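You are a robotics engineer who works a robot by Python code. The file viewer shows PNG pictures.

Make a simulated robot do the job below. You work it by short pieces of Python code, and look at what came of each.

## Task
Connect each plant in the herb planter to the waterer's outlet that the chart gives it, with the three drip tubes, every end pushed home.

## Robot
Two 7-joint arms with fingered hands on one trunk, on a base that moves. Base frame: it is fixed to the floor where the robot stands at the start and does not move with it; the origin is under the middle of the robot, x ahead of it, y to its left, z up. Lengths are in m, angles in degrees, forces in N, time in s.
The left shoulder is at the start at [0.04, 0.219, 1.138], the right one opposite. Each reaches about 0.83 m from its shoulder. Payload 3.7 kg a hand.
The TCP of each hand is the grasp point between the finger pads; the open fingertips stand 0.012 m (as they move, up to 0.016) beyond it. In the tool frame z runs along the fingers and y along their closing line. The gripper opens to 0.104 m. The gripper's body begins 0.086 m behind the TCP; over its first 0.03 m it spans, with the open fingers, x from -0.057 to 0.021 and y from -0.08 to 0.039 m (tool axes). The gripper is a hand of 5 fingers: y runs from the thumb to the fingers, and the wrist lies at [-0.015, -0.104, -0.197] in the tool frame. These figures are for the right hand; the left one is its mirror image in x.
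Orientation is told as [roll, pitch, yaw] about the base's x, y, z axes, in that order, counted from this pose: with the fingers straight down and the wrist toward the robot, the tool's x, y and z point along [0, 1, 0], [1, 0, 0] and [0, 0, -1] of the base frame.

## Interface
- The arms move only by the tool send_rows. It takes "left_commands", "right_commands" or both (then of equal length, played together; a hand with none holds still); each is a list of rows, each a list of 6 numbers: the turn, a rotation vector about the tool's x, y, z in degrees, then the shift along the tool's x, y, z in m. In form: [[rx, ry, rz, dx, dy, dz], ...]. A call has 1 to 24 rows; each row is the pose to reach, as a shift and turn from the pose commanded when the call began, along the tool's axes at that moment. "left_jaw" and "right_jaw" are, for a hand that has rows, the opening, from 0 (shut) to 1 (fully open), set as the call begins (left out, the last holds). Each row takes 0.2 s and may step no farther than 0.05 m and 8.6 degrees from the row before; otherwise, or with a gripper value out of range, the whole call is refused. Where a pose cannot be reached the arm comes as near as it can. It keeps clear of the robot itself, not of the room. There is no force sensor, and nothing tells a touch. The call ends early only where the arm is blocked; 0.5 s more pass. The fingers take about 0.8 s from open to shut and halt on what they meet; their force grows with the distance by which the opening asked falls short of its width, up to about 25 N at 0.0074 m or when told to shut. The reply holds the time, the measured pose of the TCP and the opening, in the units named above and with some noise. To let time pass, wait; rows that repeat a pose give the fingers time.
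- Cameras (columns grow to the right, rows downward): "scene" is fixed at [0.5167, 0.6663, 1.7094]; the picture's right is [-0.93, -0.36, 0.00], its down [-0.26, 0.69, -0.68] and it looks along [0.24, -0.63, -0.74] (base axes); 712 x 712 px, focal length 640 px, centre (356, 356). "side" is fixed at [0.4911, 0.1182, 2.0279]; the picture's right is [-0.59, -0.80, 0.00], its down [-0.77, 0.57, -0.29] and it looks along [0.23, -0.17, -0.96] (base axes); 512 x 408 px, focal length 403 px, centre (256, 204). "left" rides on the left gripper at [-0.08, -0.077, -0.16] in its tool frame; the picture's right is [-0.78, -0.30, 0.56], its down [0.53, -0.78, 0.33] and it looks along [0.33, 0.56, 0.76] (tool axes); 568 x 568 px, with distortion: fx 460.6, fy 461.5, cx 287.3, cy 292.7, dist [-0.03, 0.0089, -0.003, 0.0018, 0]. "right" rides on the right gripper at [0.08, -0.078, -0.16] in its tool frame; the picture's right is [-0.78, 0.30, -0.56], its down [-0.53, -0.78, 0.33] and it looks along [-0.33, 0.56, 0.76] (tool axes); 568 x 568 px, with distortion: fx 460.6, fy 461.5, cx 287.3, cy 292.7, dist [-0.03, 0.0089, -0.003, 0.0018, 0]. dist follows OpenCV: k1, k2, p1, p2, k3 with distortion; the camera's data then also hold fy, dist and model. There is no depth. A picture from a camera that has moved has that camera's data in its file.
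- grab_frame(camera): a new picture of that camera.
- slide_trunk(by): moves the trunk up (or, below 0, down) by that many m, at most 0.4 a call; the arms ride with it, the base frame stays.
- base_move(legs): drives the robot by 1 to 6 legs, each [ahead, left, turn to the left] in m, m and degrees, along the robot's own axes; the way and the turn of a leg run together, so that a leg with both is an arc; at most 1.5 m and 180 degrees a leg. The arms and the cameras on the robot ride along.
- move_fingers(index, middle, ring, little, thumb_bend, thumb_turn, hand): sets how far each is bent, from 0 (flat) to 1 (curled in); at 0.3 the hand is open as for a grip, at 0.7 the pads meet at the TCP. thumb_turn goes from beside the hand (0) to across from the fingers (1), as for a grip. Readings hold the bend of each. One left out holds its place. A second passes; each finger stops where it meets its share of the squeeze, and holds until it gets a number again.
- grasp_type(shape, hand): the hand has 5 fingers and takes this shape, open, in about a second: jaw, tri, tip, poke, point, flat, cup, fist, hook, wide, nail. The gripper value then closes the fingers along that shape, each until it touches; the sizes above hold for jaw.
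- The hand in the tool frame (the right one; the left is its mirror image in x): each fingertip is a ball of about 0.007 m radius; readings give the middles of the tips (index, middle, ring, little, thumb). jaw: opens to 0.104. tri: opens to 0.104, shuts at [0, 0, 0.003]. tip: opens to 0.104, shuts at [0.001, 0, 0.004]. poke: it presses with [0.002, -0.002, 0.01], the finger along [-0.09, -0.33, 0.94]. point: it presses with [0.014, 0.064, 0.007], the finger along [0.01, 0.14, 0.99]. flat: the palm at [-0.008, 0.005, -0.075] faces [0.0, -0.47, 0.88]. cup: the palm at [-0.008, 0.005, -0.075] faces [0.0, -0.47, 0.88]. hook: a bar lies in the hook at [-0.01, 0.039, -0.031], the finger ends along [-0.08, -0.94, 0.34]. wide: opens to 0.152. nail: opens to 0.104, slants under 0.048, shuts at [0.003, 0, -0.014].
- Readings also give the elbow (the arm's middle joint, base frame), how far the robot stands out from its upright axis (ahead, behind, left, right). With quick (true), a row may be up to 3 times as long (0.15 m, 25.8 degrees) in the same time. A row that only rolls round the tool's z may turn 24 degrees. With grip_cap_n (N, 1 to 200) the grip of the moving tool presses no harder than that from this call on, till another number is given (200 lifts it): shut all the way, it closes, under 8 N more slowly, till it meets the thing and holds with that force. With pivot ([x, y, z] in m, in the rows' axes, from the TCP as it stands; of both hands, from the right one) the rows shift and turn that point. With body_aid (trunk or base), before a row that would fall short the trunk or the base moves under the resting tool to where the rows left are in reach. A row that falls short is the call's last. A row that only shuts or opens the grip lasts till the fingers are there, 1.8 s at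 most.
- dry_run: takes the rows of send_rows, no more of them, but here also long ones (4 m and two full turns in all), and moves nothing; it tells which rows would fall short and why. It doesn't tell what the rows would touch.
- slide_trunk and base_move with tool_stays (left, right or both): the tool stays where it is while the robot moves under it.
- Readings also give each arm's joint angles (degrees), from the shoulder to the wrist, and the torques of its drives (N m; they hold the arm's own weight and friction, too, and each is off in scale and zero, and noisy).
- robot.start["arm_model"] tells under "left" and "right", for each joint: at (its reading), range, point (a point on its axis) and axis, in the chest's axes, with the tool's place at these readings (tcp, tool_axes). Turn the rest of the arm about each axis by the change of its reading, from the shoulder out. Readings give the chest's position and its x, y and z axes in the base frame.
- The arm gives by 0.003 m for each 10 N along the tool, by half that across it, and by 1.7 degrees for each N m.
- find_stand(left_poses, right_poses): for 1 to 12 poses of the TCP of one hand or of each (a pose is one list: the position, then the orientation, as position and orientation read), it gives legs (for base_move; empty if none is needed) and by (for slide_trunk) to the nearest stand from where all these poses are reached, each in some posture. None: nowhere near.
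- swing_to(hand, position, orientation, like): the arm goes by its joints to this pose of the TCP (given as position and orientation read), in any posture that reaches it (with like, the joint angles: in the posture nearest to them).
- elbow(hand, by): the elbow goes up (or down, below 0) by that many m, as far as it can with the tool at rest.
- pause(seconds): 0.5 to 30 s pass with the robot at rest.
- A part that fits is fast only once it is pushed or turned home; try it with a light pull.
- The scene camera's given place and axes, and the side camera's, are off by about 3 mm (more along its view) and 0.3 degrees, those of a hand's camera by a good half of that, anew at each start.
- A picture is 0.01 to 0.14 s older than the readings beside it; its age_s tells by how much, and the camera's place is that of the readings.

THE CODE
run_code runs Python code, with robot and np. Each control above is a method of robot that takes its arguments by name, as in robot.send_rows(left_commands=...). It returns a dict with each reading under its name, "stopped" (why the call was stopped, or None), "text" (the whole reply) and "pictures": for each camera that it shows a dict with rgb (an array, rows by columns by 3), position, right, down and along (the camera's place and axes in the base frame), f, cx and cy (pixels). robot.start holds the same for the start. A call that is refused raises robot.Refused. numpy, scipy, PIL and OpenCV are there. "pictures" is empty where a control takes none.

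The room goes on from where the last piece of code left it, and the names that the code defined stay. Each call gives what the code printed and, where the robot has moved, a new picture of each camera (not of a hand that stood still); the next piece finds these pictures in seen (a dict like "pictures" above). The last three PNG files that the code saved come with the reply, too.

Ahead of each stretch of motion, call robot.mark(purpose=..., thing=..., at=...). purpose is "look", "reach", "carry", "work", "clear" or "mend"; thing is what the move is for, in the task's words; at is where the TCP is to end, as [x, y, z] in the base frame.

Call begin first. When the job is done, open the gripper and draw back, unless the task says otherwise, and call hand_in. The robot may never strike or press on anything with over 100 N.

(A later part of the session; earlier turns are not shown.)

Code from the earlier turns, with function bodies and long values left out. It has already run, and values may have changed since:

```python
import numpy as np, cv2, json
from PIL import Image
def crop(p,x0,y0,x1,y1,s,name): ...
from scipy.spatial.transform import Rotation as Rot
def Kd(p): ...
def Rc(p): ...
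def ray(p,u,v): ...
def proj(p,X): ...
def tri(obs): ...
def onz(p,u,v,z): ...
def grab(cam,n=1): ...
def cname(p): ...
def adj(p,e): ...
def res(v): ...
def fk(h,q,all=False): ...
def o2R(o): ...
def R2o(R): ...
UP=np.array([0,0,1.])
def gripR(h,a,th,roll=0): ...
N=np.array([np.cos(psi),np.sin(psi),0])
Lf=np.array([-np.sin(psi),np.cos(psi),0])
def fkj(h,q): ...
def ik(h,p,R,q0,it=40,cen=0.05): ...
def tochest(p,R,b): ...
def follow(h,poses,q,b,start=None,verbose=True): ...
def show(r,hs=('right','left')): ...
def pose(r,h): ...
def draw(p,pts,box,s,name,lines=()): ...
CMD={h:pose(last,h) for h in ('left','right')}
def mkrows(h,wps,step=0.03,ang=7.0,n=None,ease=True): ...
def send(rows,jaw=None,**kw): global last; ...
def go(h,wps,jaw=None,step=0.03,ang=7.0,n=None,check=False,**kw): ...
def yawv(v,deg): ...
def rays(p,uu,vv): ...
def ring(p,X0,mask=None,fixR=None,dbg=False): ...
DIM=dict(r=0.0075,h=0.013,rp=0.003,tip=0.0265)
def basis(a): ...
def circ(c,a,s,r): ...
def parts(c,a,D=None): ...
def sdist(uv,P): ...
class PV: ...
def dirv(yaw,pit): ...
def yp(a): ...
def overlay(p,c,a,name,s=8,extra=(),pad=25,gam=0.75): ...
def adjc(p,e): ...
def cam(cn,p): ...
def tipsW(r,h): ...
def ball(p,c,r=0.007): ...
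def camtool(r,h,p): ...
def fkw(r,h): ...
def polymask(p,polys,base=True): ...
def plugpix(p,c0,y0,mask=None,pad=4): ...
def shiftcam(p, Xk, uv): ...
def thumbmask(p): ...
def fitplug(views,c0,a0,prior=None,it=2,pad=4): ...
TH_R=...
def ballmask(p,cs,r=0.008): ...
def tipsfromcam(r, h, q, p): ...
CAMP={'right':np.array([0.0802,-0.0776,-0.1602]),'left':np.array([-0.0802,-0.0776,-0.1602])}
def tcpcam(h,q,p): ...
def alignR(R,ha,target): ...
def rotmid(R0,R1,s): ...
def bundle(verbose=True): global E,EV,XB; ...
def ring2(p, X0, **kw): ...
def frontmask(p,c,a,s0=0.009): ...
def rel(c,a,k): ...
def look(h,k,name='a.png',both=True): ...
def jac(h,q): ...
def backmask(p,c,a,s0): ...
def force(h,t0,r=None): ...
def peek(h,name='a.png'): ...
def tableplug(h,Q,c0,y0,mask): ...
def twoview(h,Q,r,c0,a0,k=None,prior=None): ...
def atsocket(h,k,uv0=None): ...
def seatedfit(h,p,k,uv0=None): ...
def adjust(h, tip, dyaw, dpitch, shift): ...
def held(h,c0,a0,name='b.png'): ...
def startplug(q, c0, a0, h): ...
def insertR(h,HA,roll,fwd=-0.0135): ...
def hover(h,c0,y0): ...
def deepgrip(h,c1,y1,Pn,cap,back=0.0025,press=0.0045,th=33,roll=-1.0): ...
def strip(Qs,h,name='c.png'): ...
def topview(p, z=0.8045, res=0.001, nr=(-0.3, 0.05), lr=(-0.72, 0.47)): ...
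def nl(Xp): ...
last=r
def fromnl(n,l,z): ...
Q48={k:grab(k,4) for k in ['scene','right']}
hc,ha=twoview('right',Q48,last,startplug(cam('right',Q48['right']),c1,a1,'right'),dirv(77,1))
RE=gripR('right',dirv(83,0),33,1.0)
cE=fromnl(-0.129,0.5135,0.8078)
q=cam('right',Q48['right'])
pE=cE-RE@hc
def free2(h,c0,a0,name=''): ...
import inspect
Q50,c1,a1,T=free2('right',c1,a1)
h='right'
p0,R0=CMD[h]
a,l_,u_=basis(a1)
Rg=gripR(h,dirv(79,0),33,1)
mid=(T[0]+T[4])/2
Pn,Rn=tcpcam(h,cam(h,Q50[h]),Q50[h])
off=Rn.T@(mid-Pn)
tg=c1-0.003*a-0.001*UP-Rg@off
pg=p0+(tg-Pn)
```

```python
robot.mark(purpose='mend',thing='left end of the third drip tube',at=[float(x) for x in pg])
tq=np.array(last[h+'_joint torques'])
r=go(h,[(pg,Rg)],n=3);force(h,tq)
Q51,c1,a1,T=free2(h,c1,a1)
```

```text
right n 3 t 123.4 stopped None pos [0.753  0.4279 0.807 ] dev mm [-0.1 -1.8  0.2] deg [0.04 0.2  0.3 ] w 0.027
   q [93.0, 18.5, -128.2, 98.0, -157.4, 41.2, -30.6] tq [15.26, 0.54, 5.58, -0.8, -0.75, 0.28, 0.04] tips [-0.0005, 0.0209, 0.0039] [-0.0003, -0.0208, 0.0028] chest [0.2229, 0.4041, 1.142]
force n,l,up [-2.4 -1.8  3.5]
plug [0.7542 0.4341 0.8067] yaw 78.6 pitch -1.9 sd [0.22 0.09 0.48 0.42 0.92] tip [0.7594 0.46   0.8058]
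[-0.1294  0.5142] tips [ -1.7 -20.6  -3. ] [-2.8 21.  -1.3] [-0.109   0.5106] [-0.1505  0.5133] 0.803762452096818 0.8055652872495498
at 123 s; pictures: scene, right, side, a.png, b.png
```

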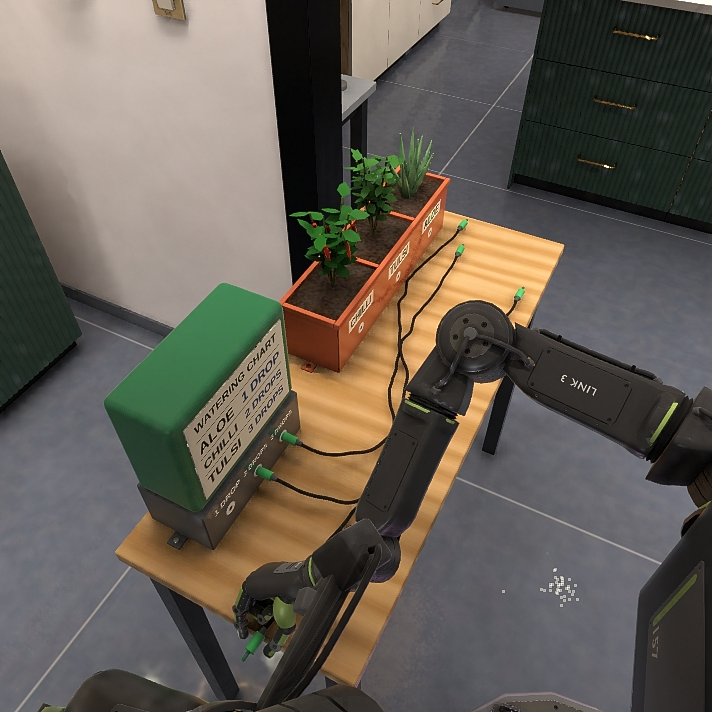

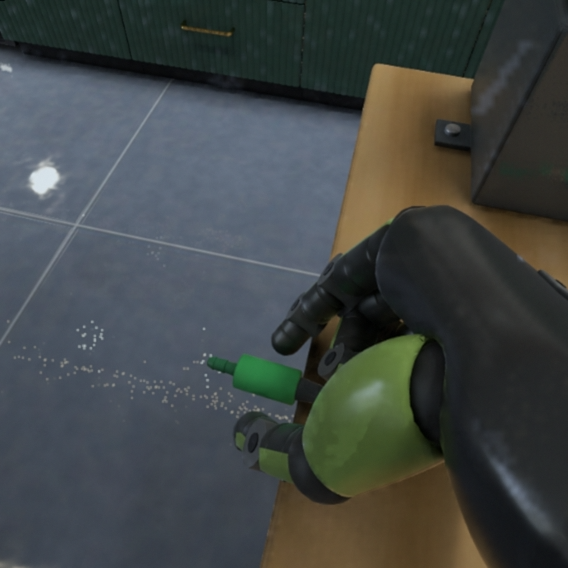

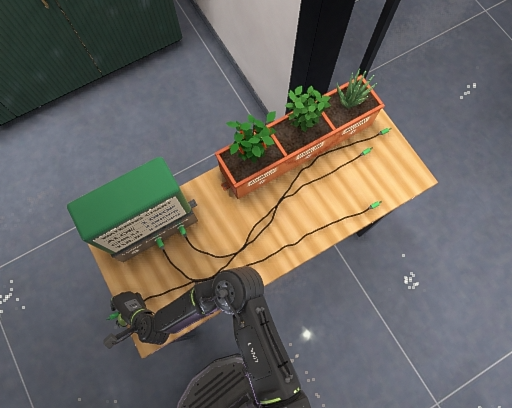

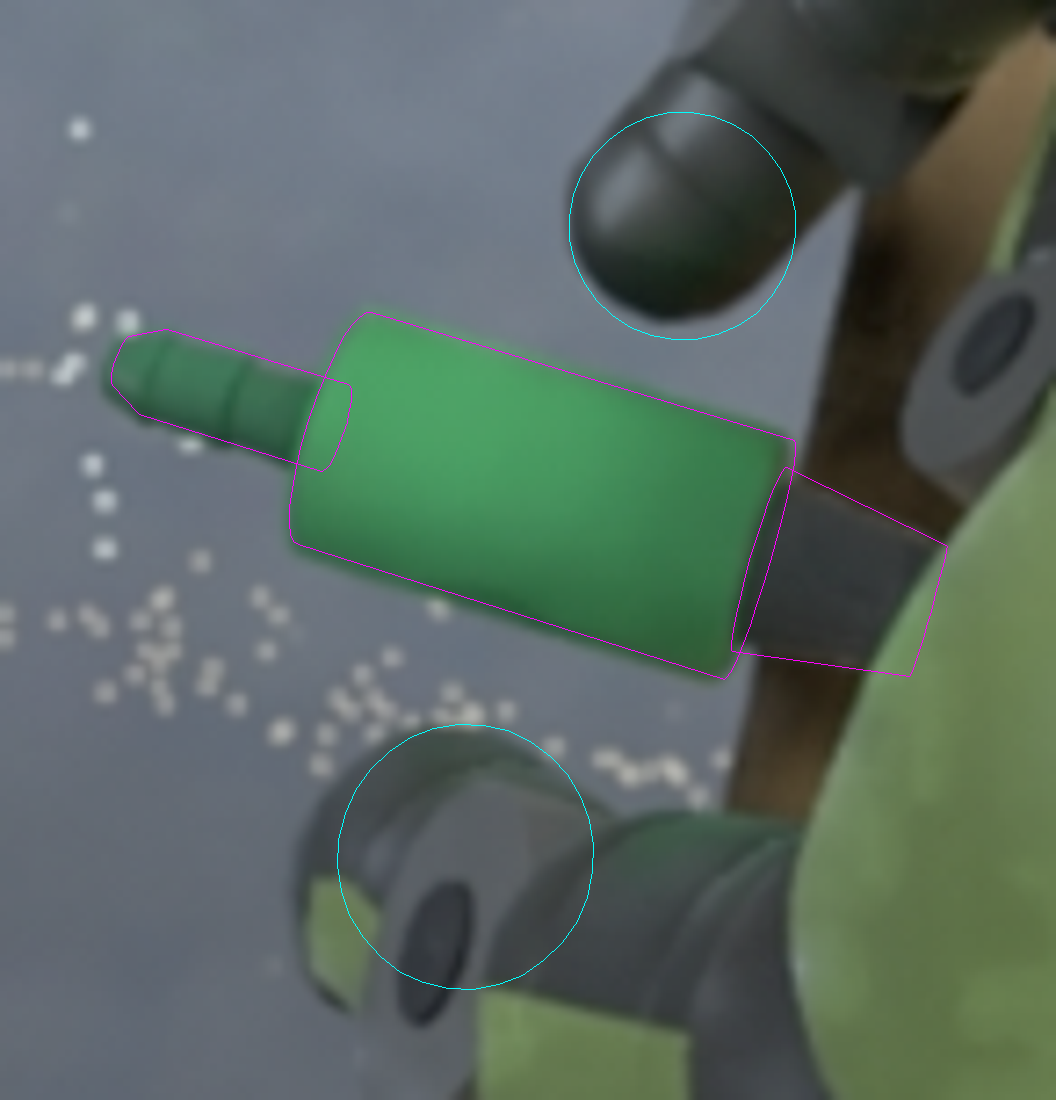

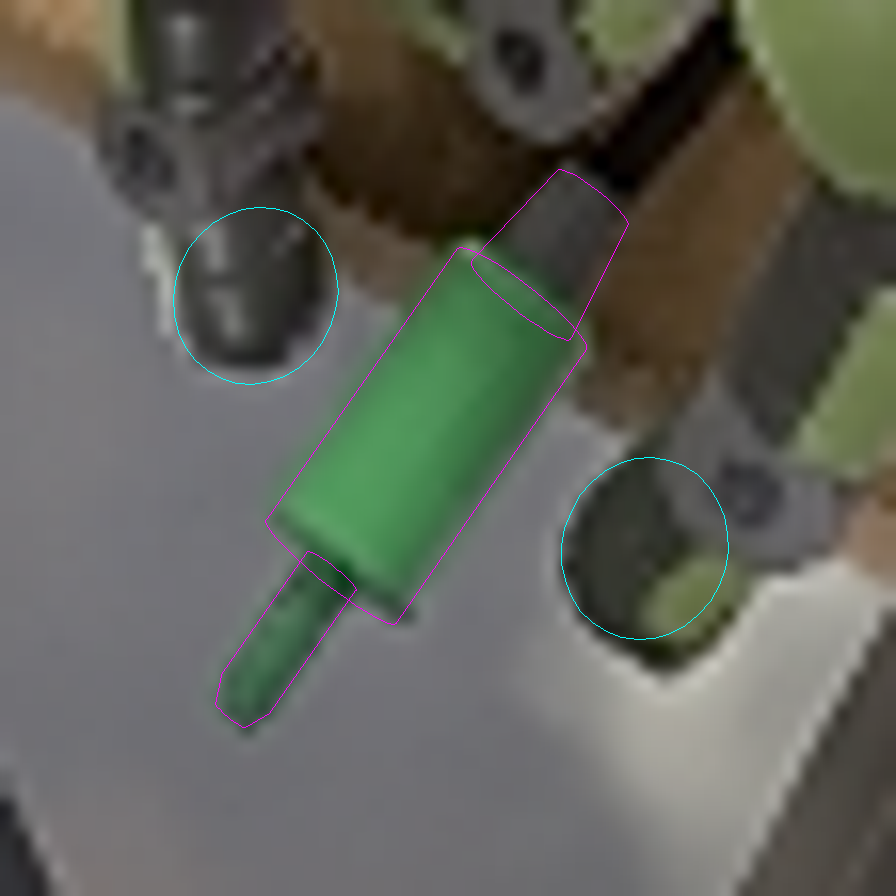

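```python
tq=np.array(last[h+'_joint torques'])
r=send({h:np.zeros((2,6))},{h:0.0},grip_cap_n=25);force(h,tq)
Q52={k:grab(k,4) for k in ['scene',h]}
HC,HA=twoview(h,Q52,last,c1,a1)
strip([Q51[h],Q52[h]],h)
```

```text
right n 2 t 124.7 stopped None pos [0.753  0.4276 0.8075] dev mm [-0.1 -2.1  0.7] deg [ 0.1  -0.02  0.3 ] w 0.0085
   q [93.0, 18.6, -128.2, 98.0, -157.4, 41.2, -30.5] tq [14.71, -0.15, 5.74, -0.86, -0.74, 0.22, 0.01] tips [0.0006, 0.0102, 0.0044] [0.0, -0.0134, 0.0022] chest [0.2226, 0.404, 1.142]
force n,l,up [ 0.6  1.1 -1.5]
plug [0.7528 0.4343 0.8069] yaw 82.2 pitch 1.5 sd [0.23 0.08 0.51 0.45 1.05] tip [0.7564 0.4605 0.8076]
tips in plug frame (axial,left,up) mm [ -1.7 -11.3  -2.2] [-2.2 12.3 -0.2]
in hand [ 2.6221 -1.2353  3.3078] [ 0.8503 -0.0492  0.5241] tcp [0.7533 0.4301 0.8082]
at 125 s; pictures: scene, right, side, a.png, c.png
```

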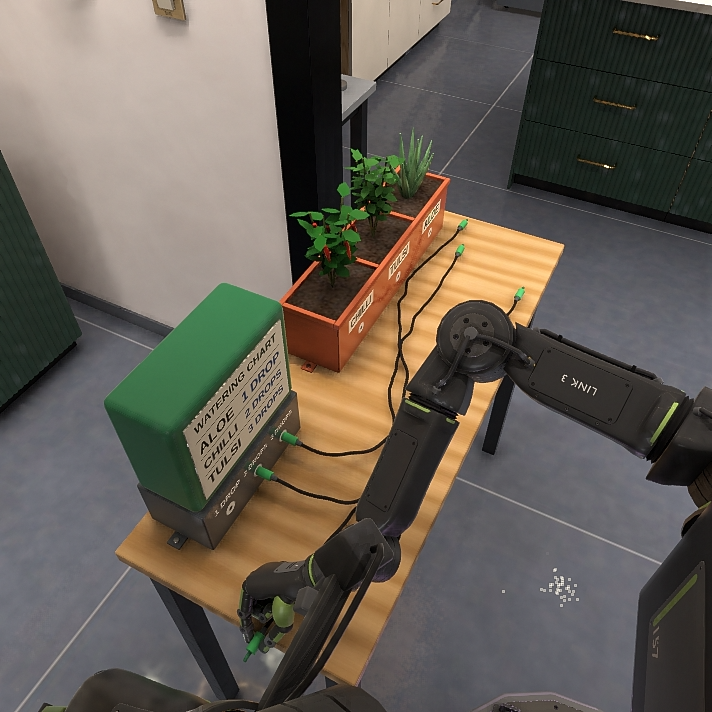

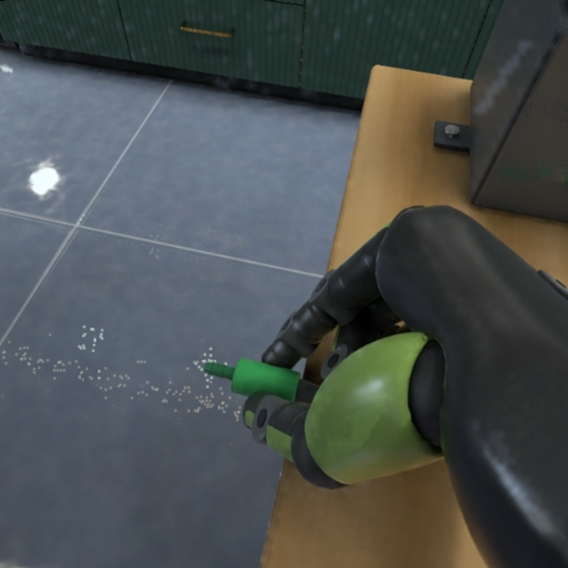

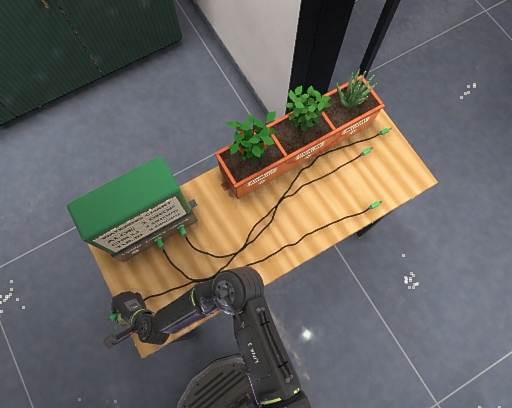

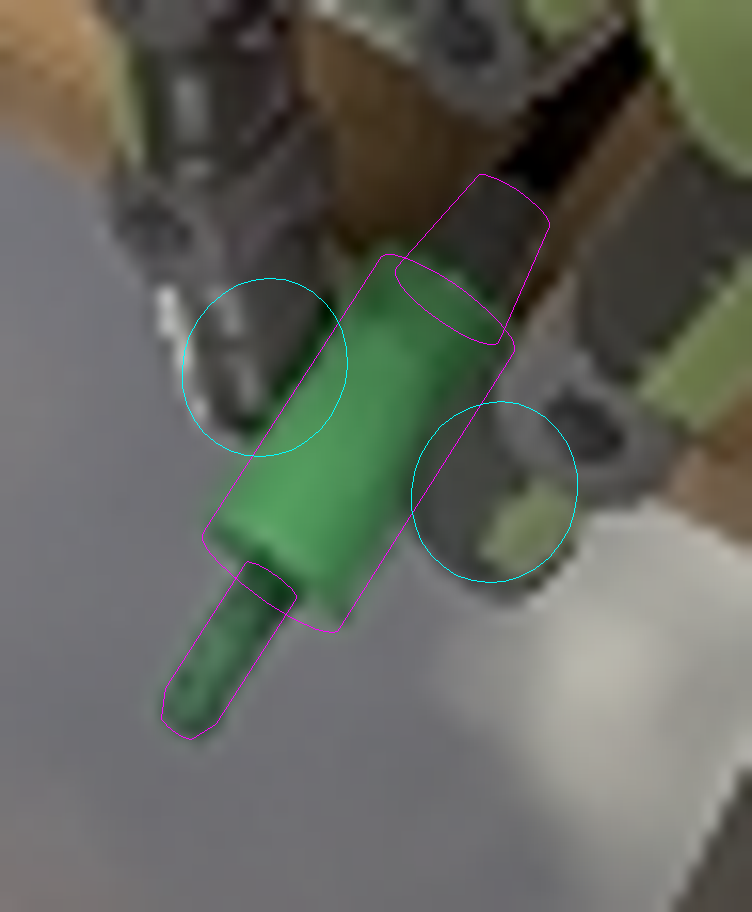

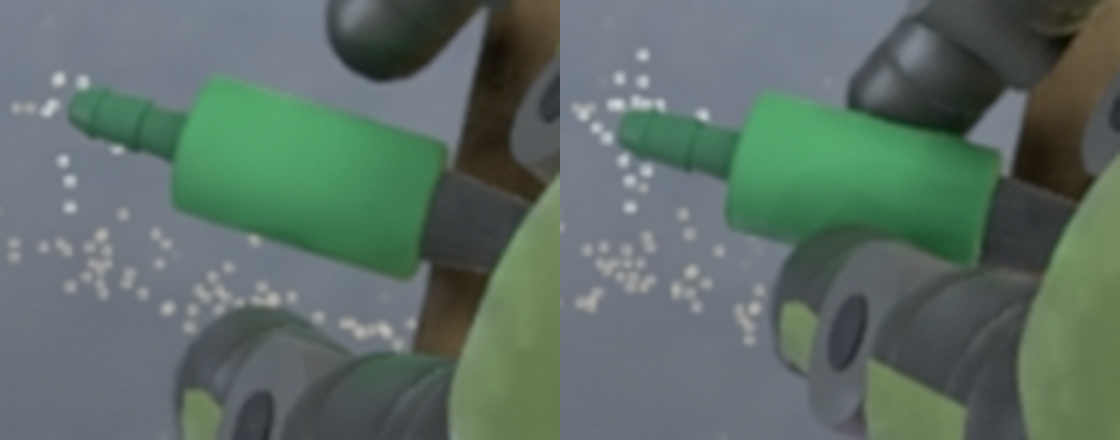

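```python
RI=insertR(h,HA,16)
p0,R0=CMD[h]
Pn,Rn=tcpcam(h,cam(h,Q52[h]),Q52[h]);dv=p0-Pn;print(dv*1000)
def at(c,R,dv=np.zeros(3)): return (c-R@HC+dv,R)
cnow=Pn+Rn@HC
W=[at(cnow+0.016*UP-0.006*Lf,R0,dv),
   at(fromnl(-0.105,0.445,0.848),rotmid(R0,RI,0.45),dv*0.5),
   at(fromnl(-0.058,0.383,0.8475),rotmid(R0,RI,0.93)),
   at(XB['o1']-0.0355*N+0.0005*UP,RI)]
go(h,W,step=0.02,ang=6,check=True)
print(len(mkrows(h,W,0.02,6)))
b=(0.223,0.404,0.7,0.0)
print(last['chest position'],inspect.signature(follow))
```

```text
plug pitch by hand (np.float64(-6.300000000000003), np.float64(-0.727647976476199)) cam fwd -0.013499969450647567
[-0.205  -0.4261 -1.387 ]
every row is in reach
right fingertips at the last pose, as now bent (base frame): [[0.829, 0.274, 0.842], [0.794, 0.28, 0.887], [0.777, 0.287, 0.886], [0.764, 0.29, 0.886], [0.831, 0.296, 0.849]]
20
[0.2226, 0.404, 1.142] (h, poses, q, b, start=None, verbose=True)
at 125 s; pictures: scene, side
```

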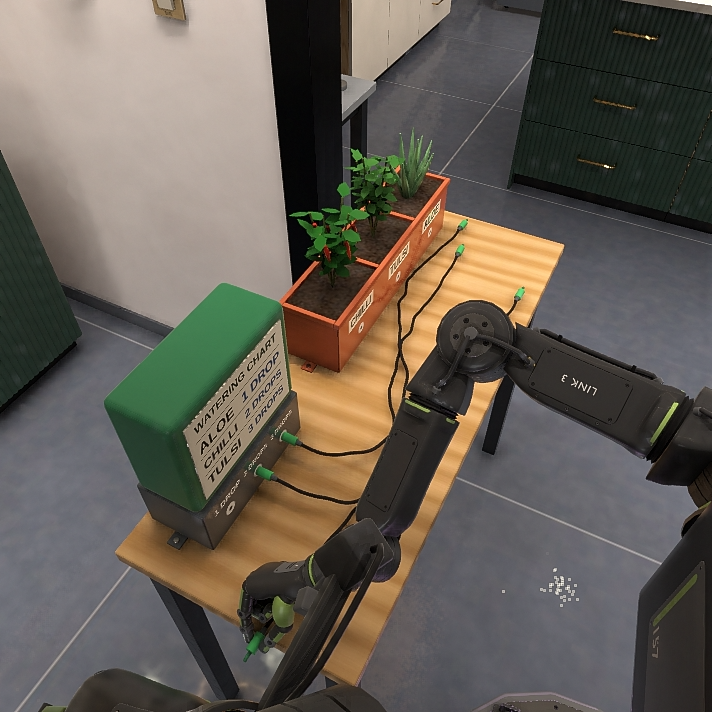

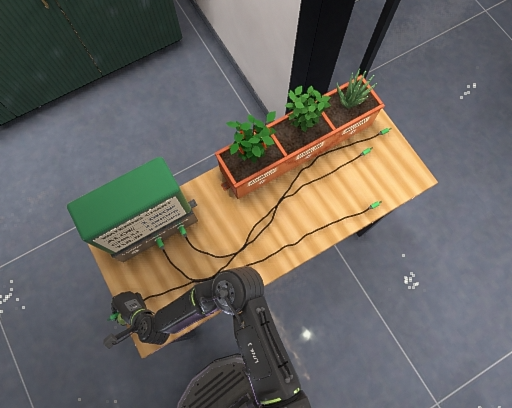

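```python
rows=mkrows(h,W,0.02,6);p0,R0=CMD[h]
mx=max(nl(p0+R0@q[3:]+R0@Rot.from_rotvec(np.radians(q[:3])).as_matrix()@CAMP[h])[0] for q in rows);print('cam n max',mx)
assert mx<-0.03
robot.mark(purpose='carry',thing='left end of the third drip tube to outlet 1 DROP',at=[float(x) for x in W[-1][0]])
r=go(h,W,step=0.02,ang=6)
Q53,q2,c,a,ck,ak=atsocket(h,'o1')
```

```text
cam n max -0.049047908309681865
right n 20 t 129.2 stopped None pos [0.8287 0.2837 0.8476] dev mm [ 0.7 -0.6 -0.9] deg [ 0.13  0.06 -0.03] w 0.0074
   q [84.7, 16.1, -103.5, 75.5, -121.8, 89.7, -1.3] tq [15.98, -0.35, 5.78, -0.75, -0.69, 0.41, 0.04] tips [0.0006, 0.0102, 0.0044] [-0.0005, -0.0128, 0.0019] chest [0.2209, 0.4039, 1.1463]
cam shift [ 0.29 -0.24  0.11]
by kinematics
tip-hole (n,left,up) mm [-8.14  0.65 -0.98] centre [-34.64   0.63  -0.67] yaw,pitch [ 0.1 -0.7]
plug [0.8338 0.2852 0.8443] yaw -4.5 pitch 1.7 sd [0.15 0.14 0.85 0.25 1.16] tip [0.8602 0.2831 0.8451]
tip-hole (n,left,up) mm [-7.38  0.97 -1.69] centre [-33.85   0.15  -2.5 ] yaw,pitch [1.8 1.7]
at 130 s; pictures: scene, right, side, a.png, b.png
```

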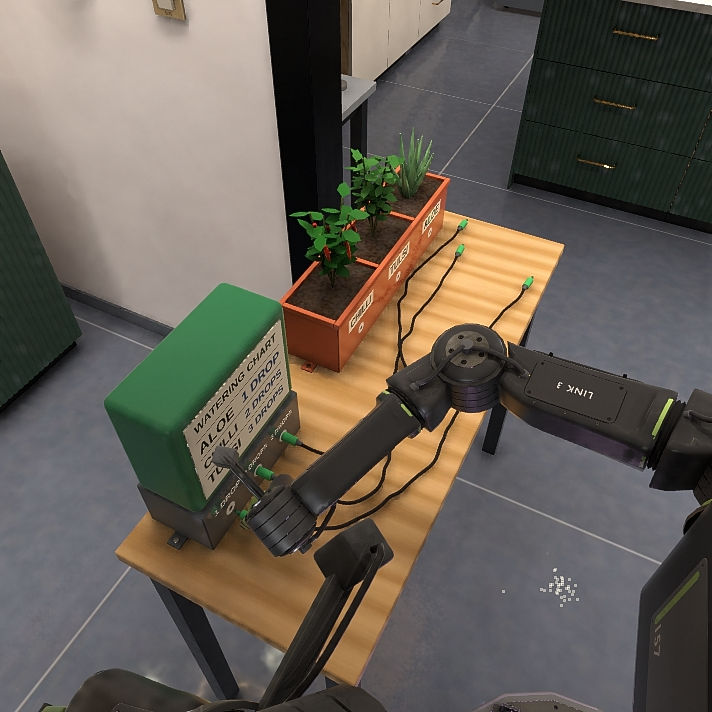

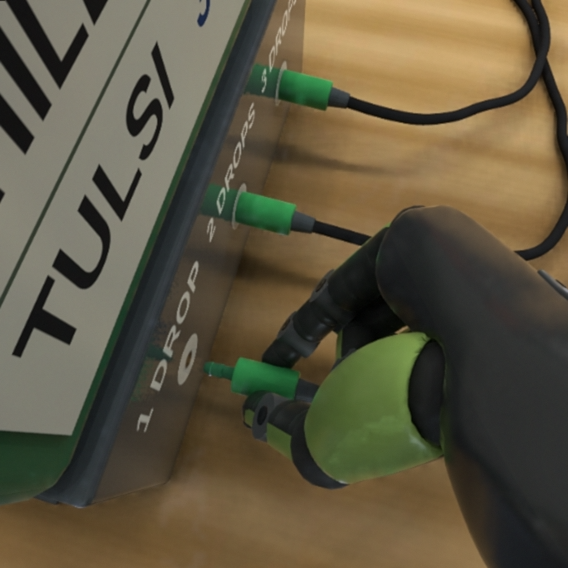

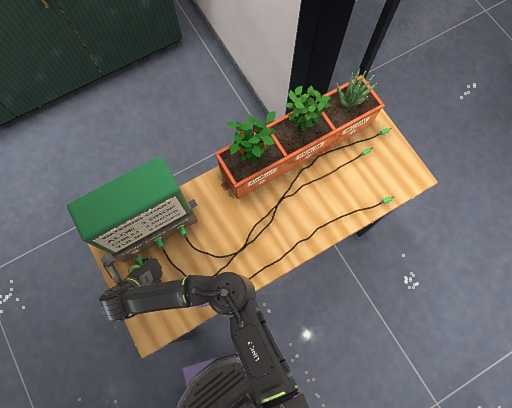

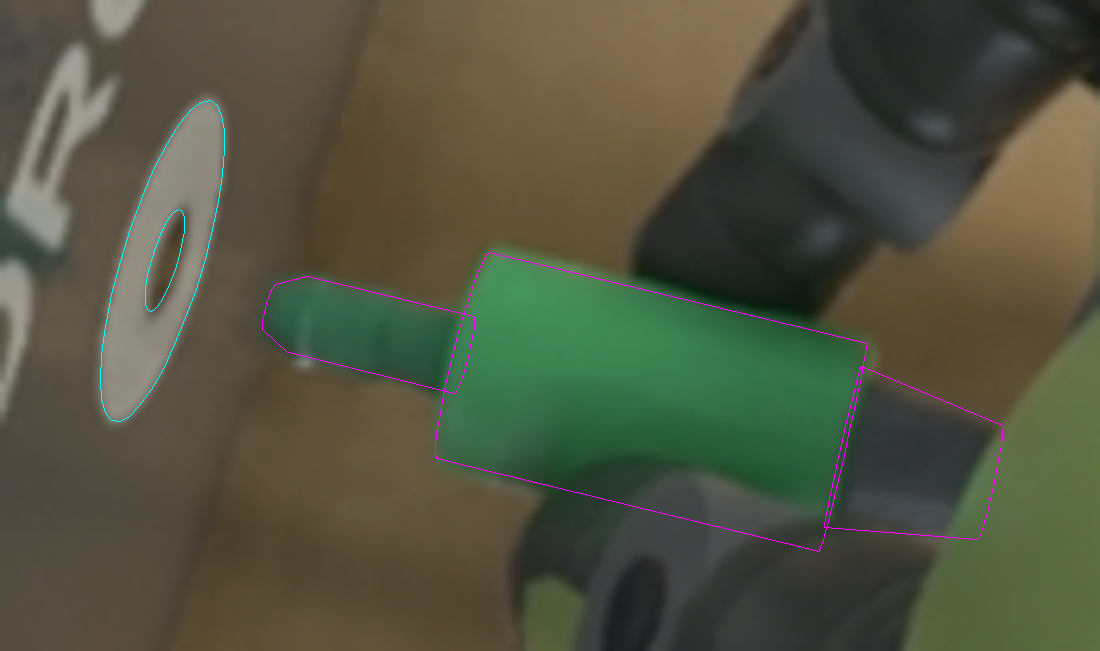

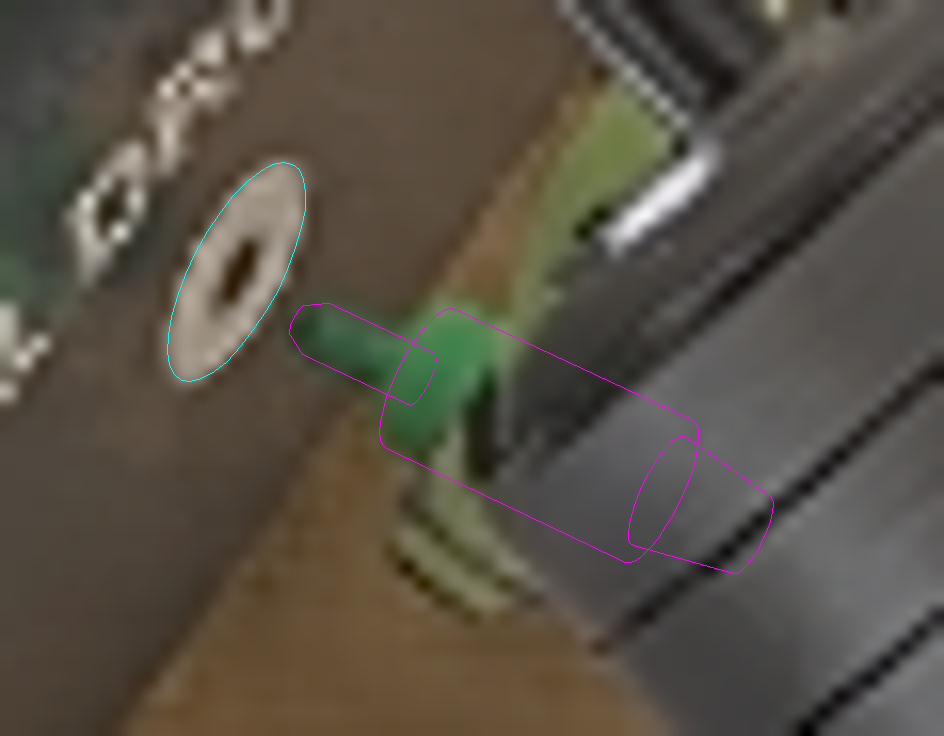

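```python
tcpnow,Rn=tcpcam(h,q2,Q53[h])
tip=c+a*DIM['tip']
pa,Ra=adjust(h,tip,-1.6,0,-0.0009*Lf+0.0014*UP)
robot.mark(purpose='work',thing='push the third drip tube into outlet 1 DROP',at=[float(x) for x in pa+0.021*N])
r=go(h,[(pa+0.003*N,Ra)],n=2);t0=np.array(r[h+'_joint torques'])
r=go(h,[(pa+0.016*N,Ra)],n=4);force(h,t0)
Q54=peek(h)
```

```text
right n 2 t 130.2 stopped None pos [0.8313 0.2831 0.8486] dev mm [ 0.4 -0.8 -1.3] deg [ 0.17 -0.25 -0.12] w 0.0074
   q [84.7, 15.5, -103.2, 74.3, -121.6, 90.3, -0.4] tq [16.28, -0.36, 5.59, -0.83, -0.78, 0.38, 0.06] tips [0.0006, 0.0102, 0.0044] [0.0016, -0.013, 0.0029] chest [0.2209, 0.4041, 1.1463]
right n 4 t 131.3 stopped None pos [0.8435 0.2806 0.8486] dev mm [-0.3 -1.9 -1.3] deg [ 0.01 -0.02 -0.06] w 0.0072
   q [84.5, 14.5, -103.1, 70.4, -121.2, 89.1, -3.1] tq [17.69, 0.17, 5.59, -2.14, -1.67, -0.18, 0.08] tips [0.0005, 0.0105, 0.0044] [-0.0014, -0.0124, 0.0015] chest [0.2197, 0.4038, 1.1473]
force n,l,up [ 5.6  0.4 -1.3]
at 131 s; pictures: scene, right, side, a.png
```

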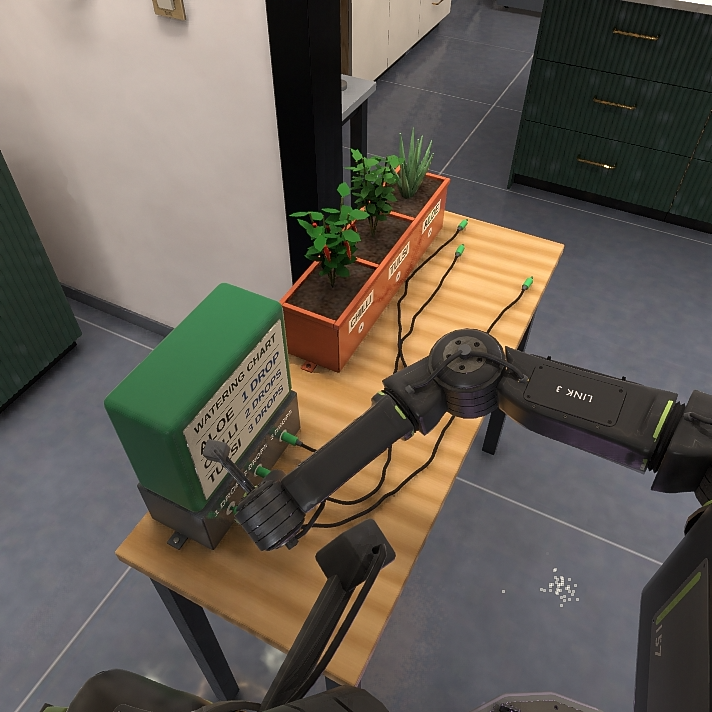

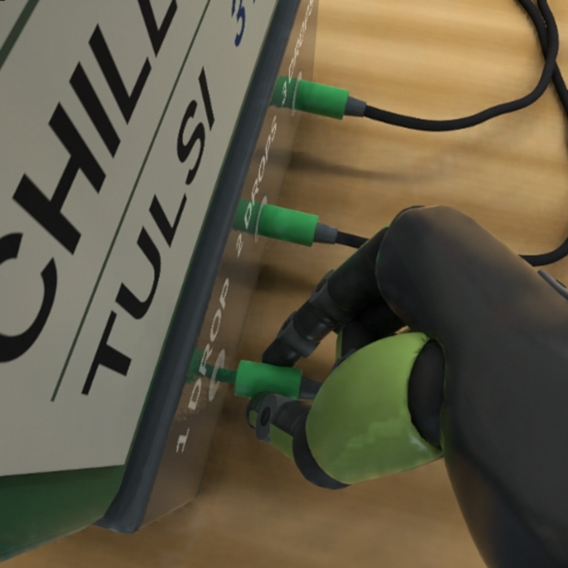

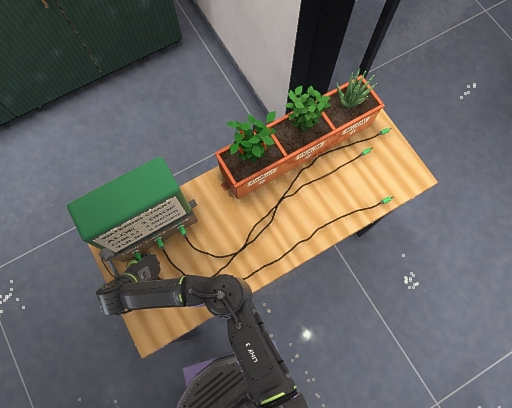

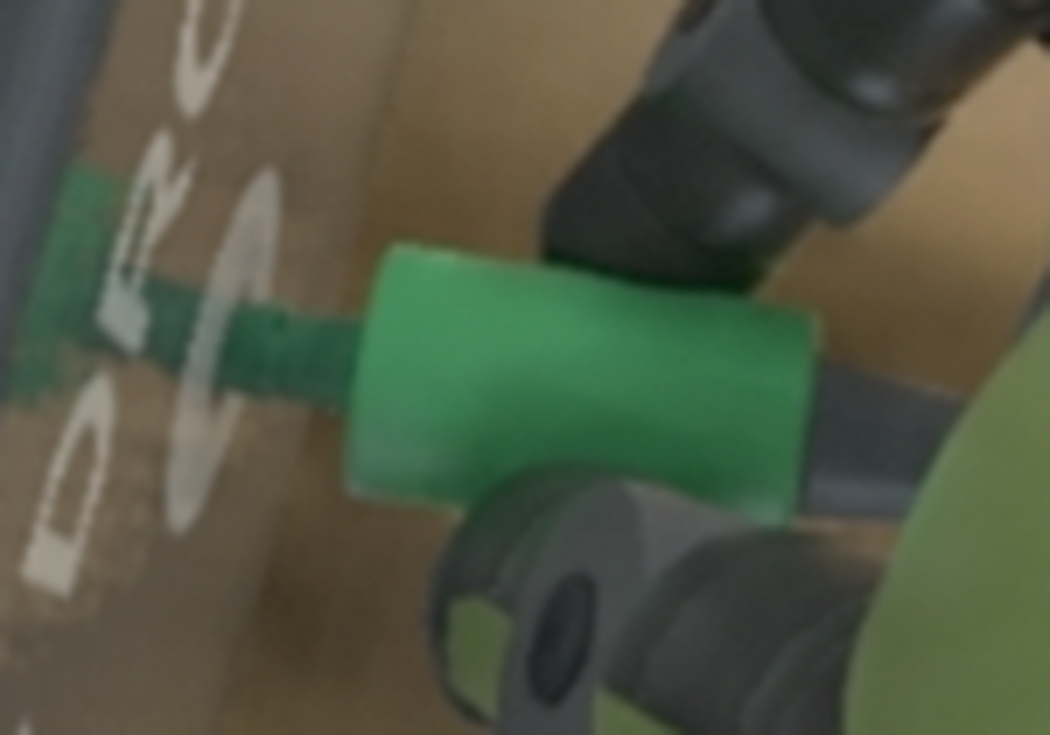

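```python
def inhole(h,p,k,uv0=None,gap=0.007,name='a.png'):
    q=cam(h,p)
    if uv0 is not None:q=shiftcam(q,XB[k],uv0)
    Pn,Rn=tcpcam(h,q,p);T=tipsfromcam(last,h,q,p)
    c0=XB[k]-(0.013+gap)*N
    m=polymask(q,[TH_R if h=='right' else TH_L])&ballmask(q,[T[4]],0.009)
    e=XB[k]-0.0025*N
    m&=polymask(q,[proj(q,[e+0.03*Lf,e-0.03*Lf,e+0.05*N-0.03*Lf,e+0.05*N+0.03*Lf])])
    c,a=fitplug([(q,m,1)],c0,N,prior=lambda c,a:np.r_[(c-c0)@UP/0.0004,yp(a)[1]/1.0],it=3);rel(c,a,k)
    print('gap mm %.1f'%(-((c+a*0.013-XB[k])@N)*1000),'tcp',((Pn-XB[k])@np.array([N,Lf,UP]).T*1000).round(1))
    B=np.array([N,Lf,UP]);print('tips rel hole',(B@(T[0]-XB[k])*1000).round(1),(B@(T[4]-XB[k])*1000).round(1))
    overlay(q,c,a,name,extra=[circ(XB[k],N,0,0.011),circ(XB[k],N,0,0.0035)],pad=15)
    return c,a
c,a=inhole(h,Q54[h],'o1')
```

```text
plug [0.8462 0.2816 0.8467] yaw -2.0 pitch 0.2 sd [0.09 0.07 0.36 0.28 0.86] tip [0.8727 0.2807 0.8468]
tip-hole (n,left,up) mm [ 5.31 -0.04 -0.02] centre [-21.12  -2.03  -0.1 ] yaw,pitch [4.3 0.2]
gap mm 8.2 tcp [-24.3  -3.    1.2]
tips rel hole [-22.4 -12.3  -5. ] [-23.7   9.4   2.7]
at 131 s; pictures: a.png
```

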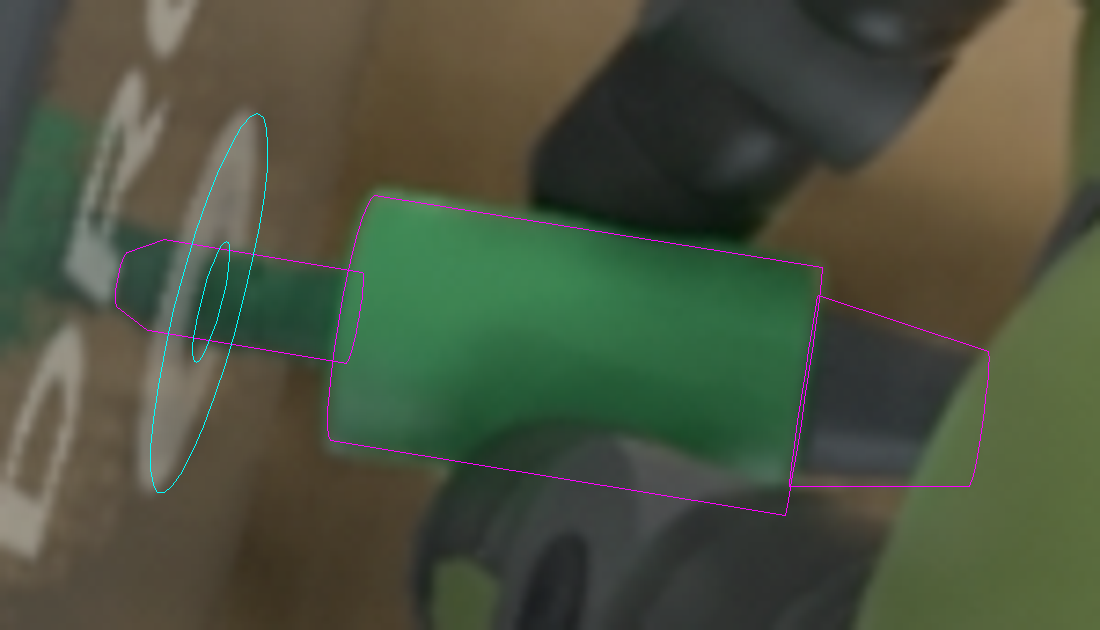

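```python
p0,R0=CMD[h];Ry=Rot.from_rotvec(np.radians(-1.5)*UP).as_matrix()
r=go(h,[(p0+0.0022*Lf+0.001*N,Ry@R0),(p0+0.0026*Lf+0.009*N+0.001*UP,Ry@R0)],n=4);force(h,t0)
Q55=peek(h,'b.png');c,a=inhole(h,Q55[h],'o1',gap=0.003)
```

```text
right n 4 t 132.6 stopped None pos [0.8477 0.282  0.8488] dev mm [-5.4 -2.1 -2.1] deg [ 0.12  0.45 -0.12] w 0.0074
   q [84.3, 12.5, -102.8, 66.2, -120.4, 89.2, -4.1] tq [21.55, 0.36, 6.81, -3.31, -3.32, -1.29, 0.24] tips [0.0005, 0.0105, 0.0044] [-0.002, -0.0111, 0.0014] chest [0.218, 0.4039, 1.1469]
force n,l,up [13.8  2.4  1.1]
plug [0.8493 0.2823 0.8467] yaw -4.8 pitch 0.3 sd [0.09 0.08 0.36 0.3  0.87] tip [0.8757 0.28   0.8468]
tip-hole (n,left,up) mm [ 8.45 -0.37  0.01] centre [-18.05  -1.06  -0.12] yaw,pitch [1.5 0.3]
gap mm 5.1 tcp [-20.1  -1.1   2.4]
tips rel hole [-18.6 -10.4  -3.9] [-19.9  10.3   3.3]
at 133 s; pictures: scene, right, side, b.png, a.png
```

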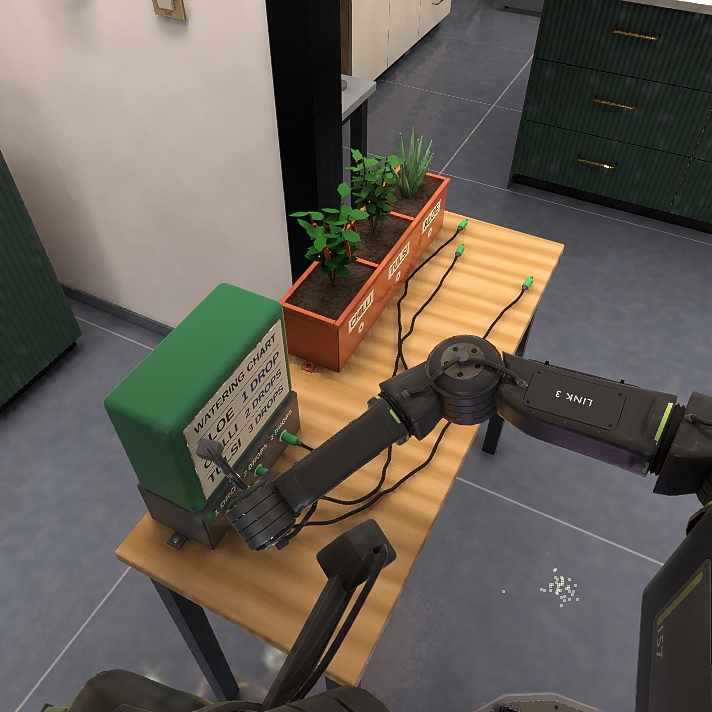

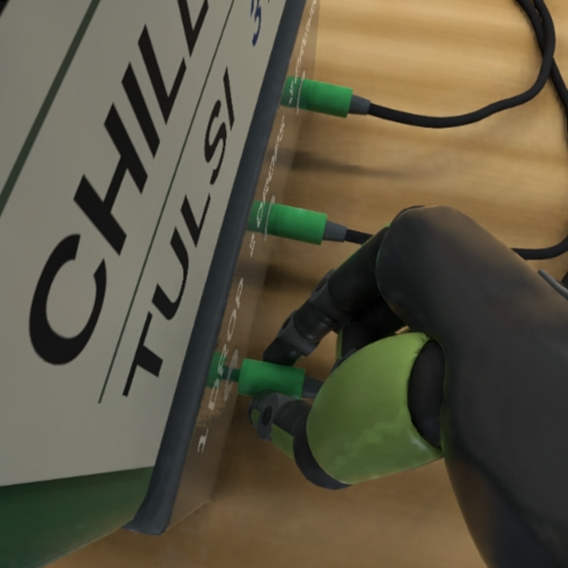

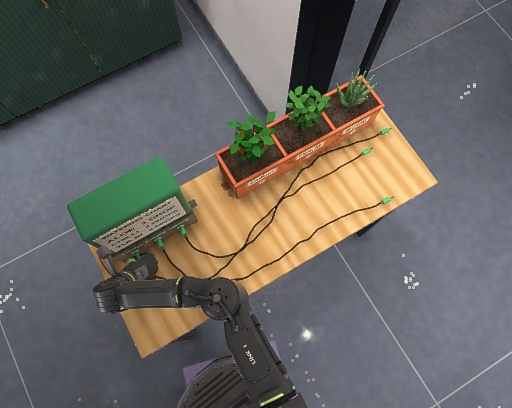

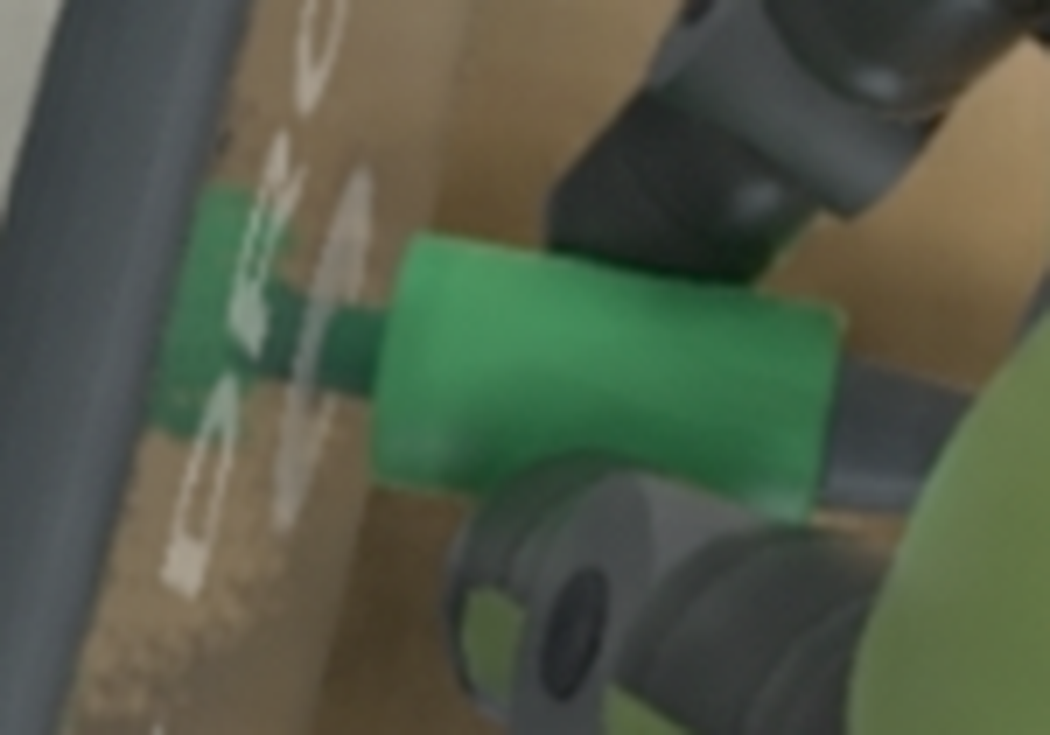

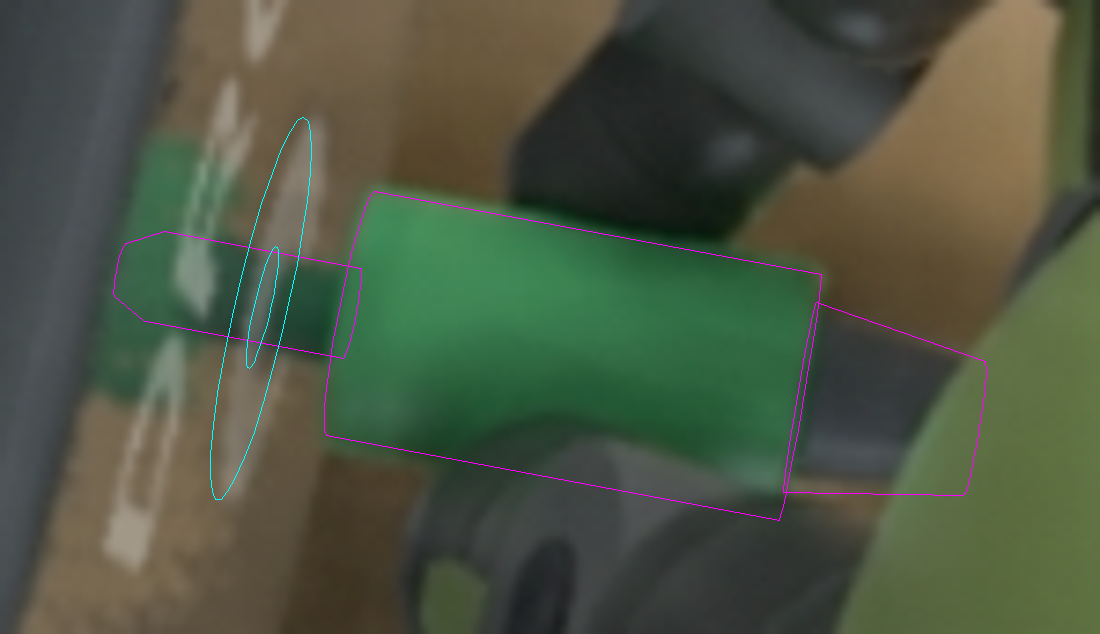

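```python
p0,R0=CMD[h]
r=go(h,[(p0+0.0005*Lf+0.005*N+0.0012*UP,R0)],n=3);force(h,t0)
Q56=peek(h,'b.png');c,a=inhole(h,Q56[h],'o1',gap=0.001)
```

```text
right n 3 t 133.4 stopped None pos [0.8534 0.2814 0.8484] dev mm [-4.7 -2.6 -3.7] deg [ 0.12  0.45 -0.22] w 0.0074
   q [84.1, 11.9, -102.7, 64.5, -120.3, 88.8, -5.0] tq [21.92, 0.1, 6.75, -3.46, -3.48, -1.52, 0.25] tips [0.0014, 0.0129, 0.0042] [-0.0015, -0.0103, 0.0019] chest [0.218, 0.4037, 1.1469]
force n,l,up [15.1  2.7  0.9]
plug [0.8554 0.282  0.8468] yaw -6.0 pitch 0.8 sd [0.15 0.09 0.4  0.46 0.95] tip [0.8818 0.2792 0.8471]
tip-hole (n,left,up) mm [14.56 -0.52  0.3 ] centre [-11.94  -0.67  -0.07] yaw,pitch [0.3 0.8]
gap mm -1.1 tcp [-14.1  -0.5   2.2]
tips rel hole [-12.1 -12.4  -4.2] [-13.3  10.1   2.7]
at 133 s; pictures: scene, right, side, b.png, a.png
```

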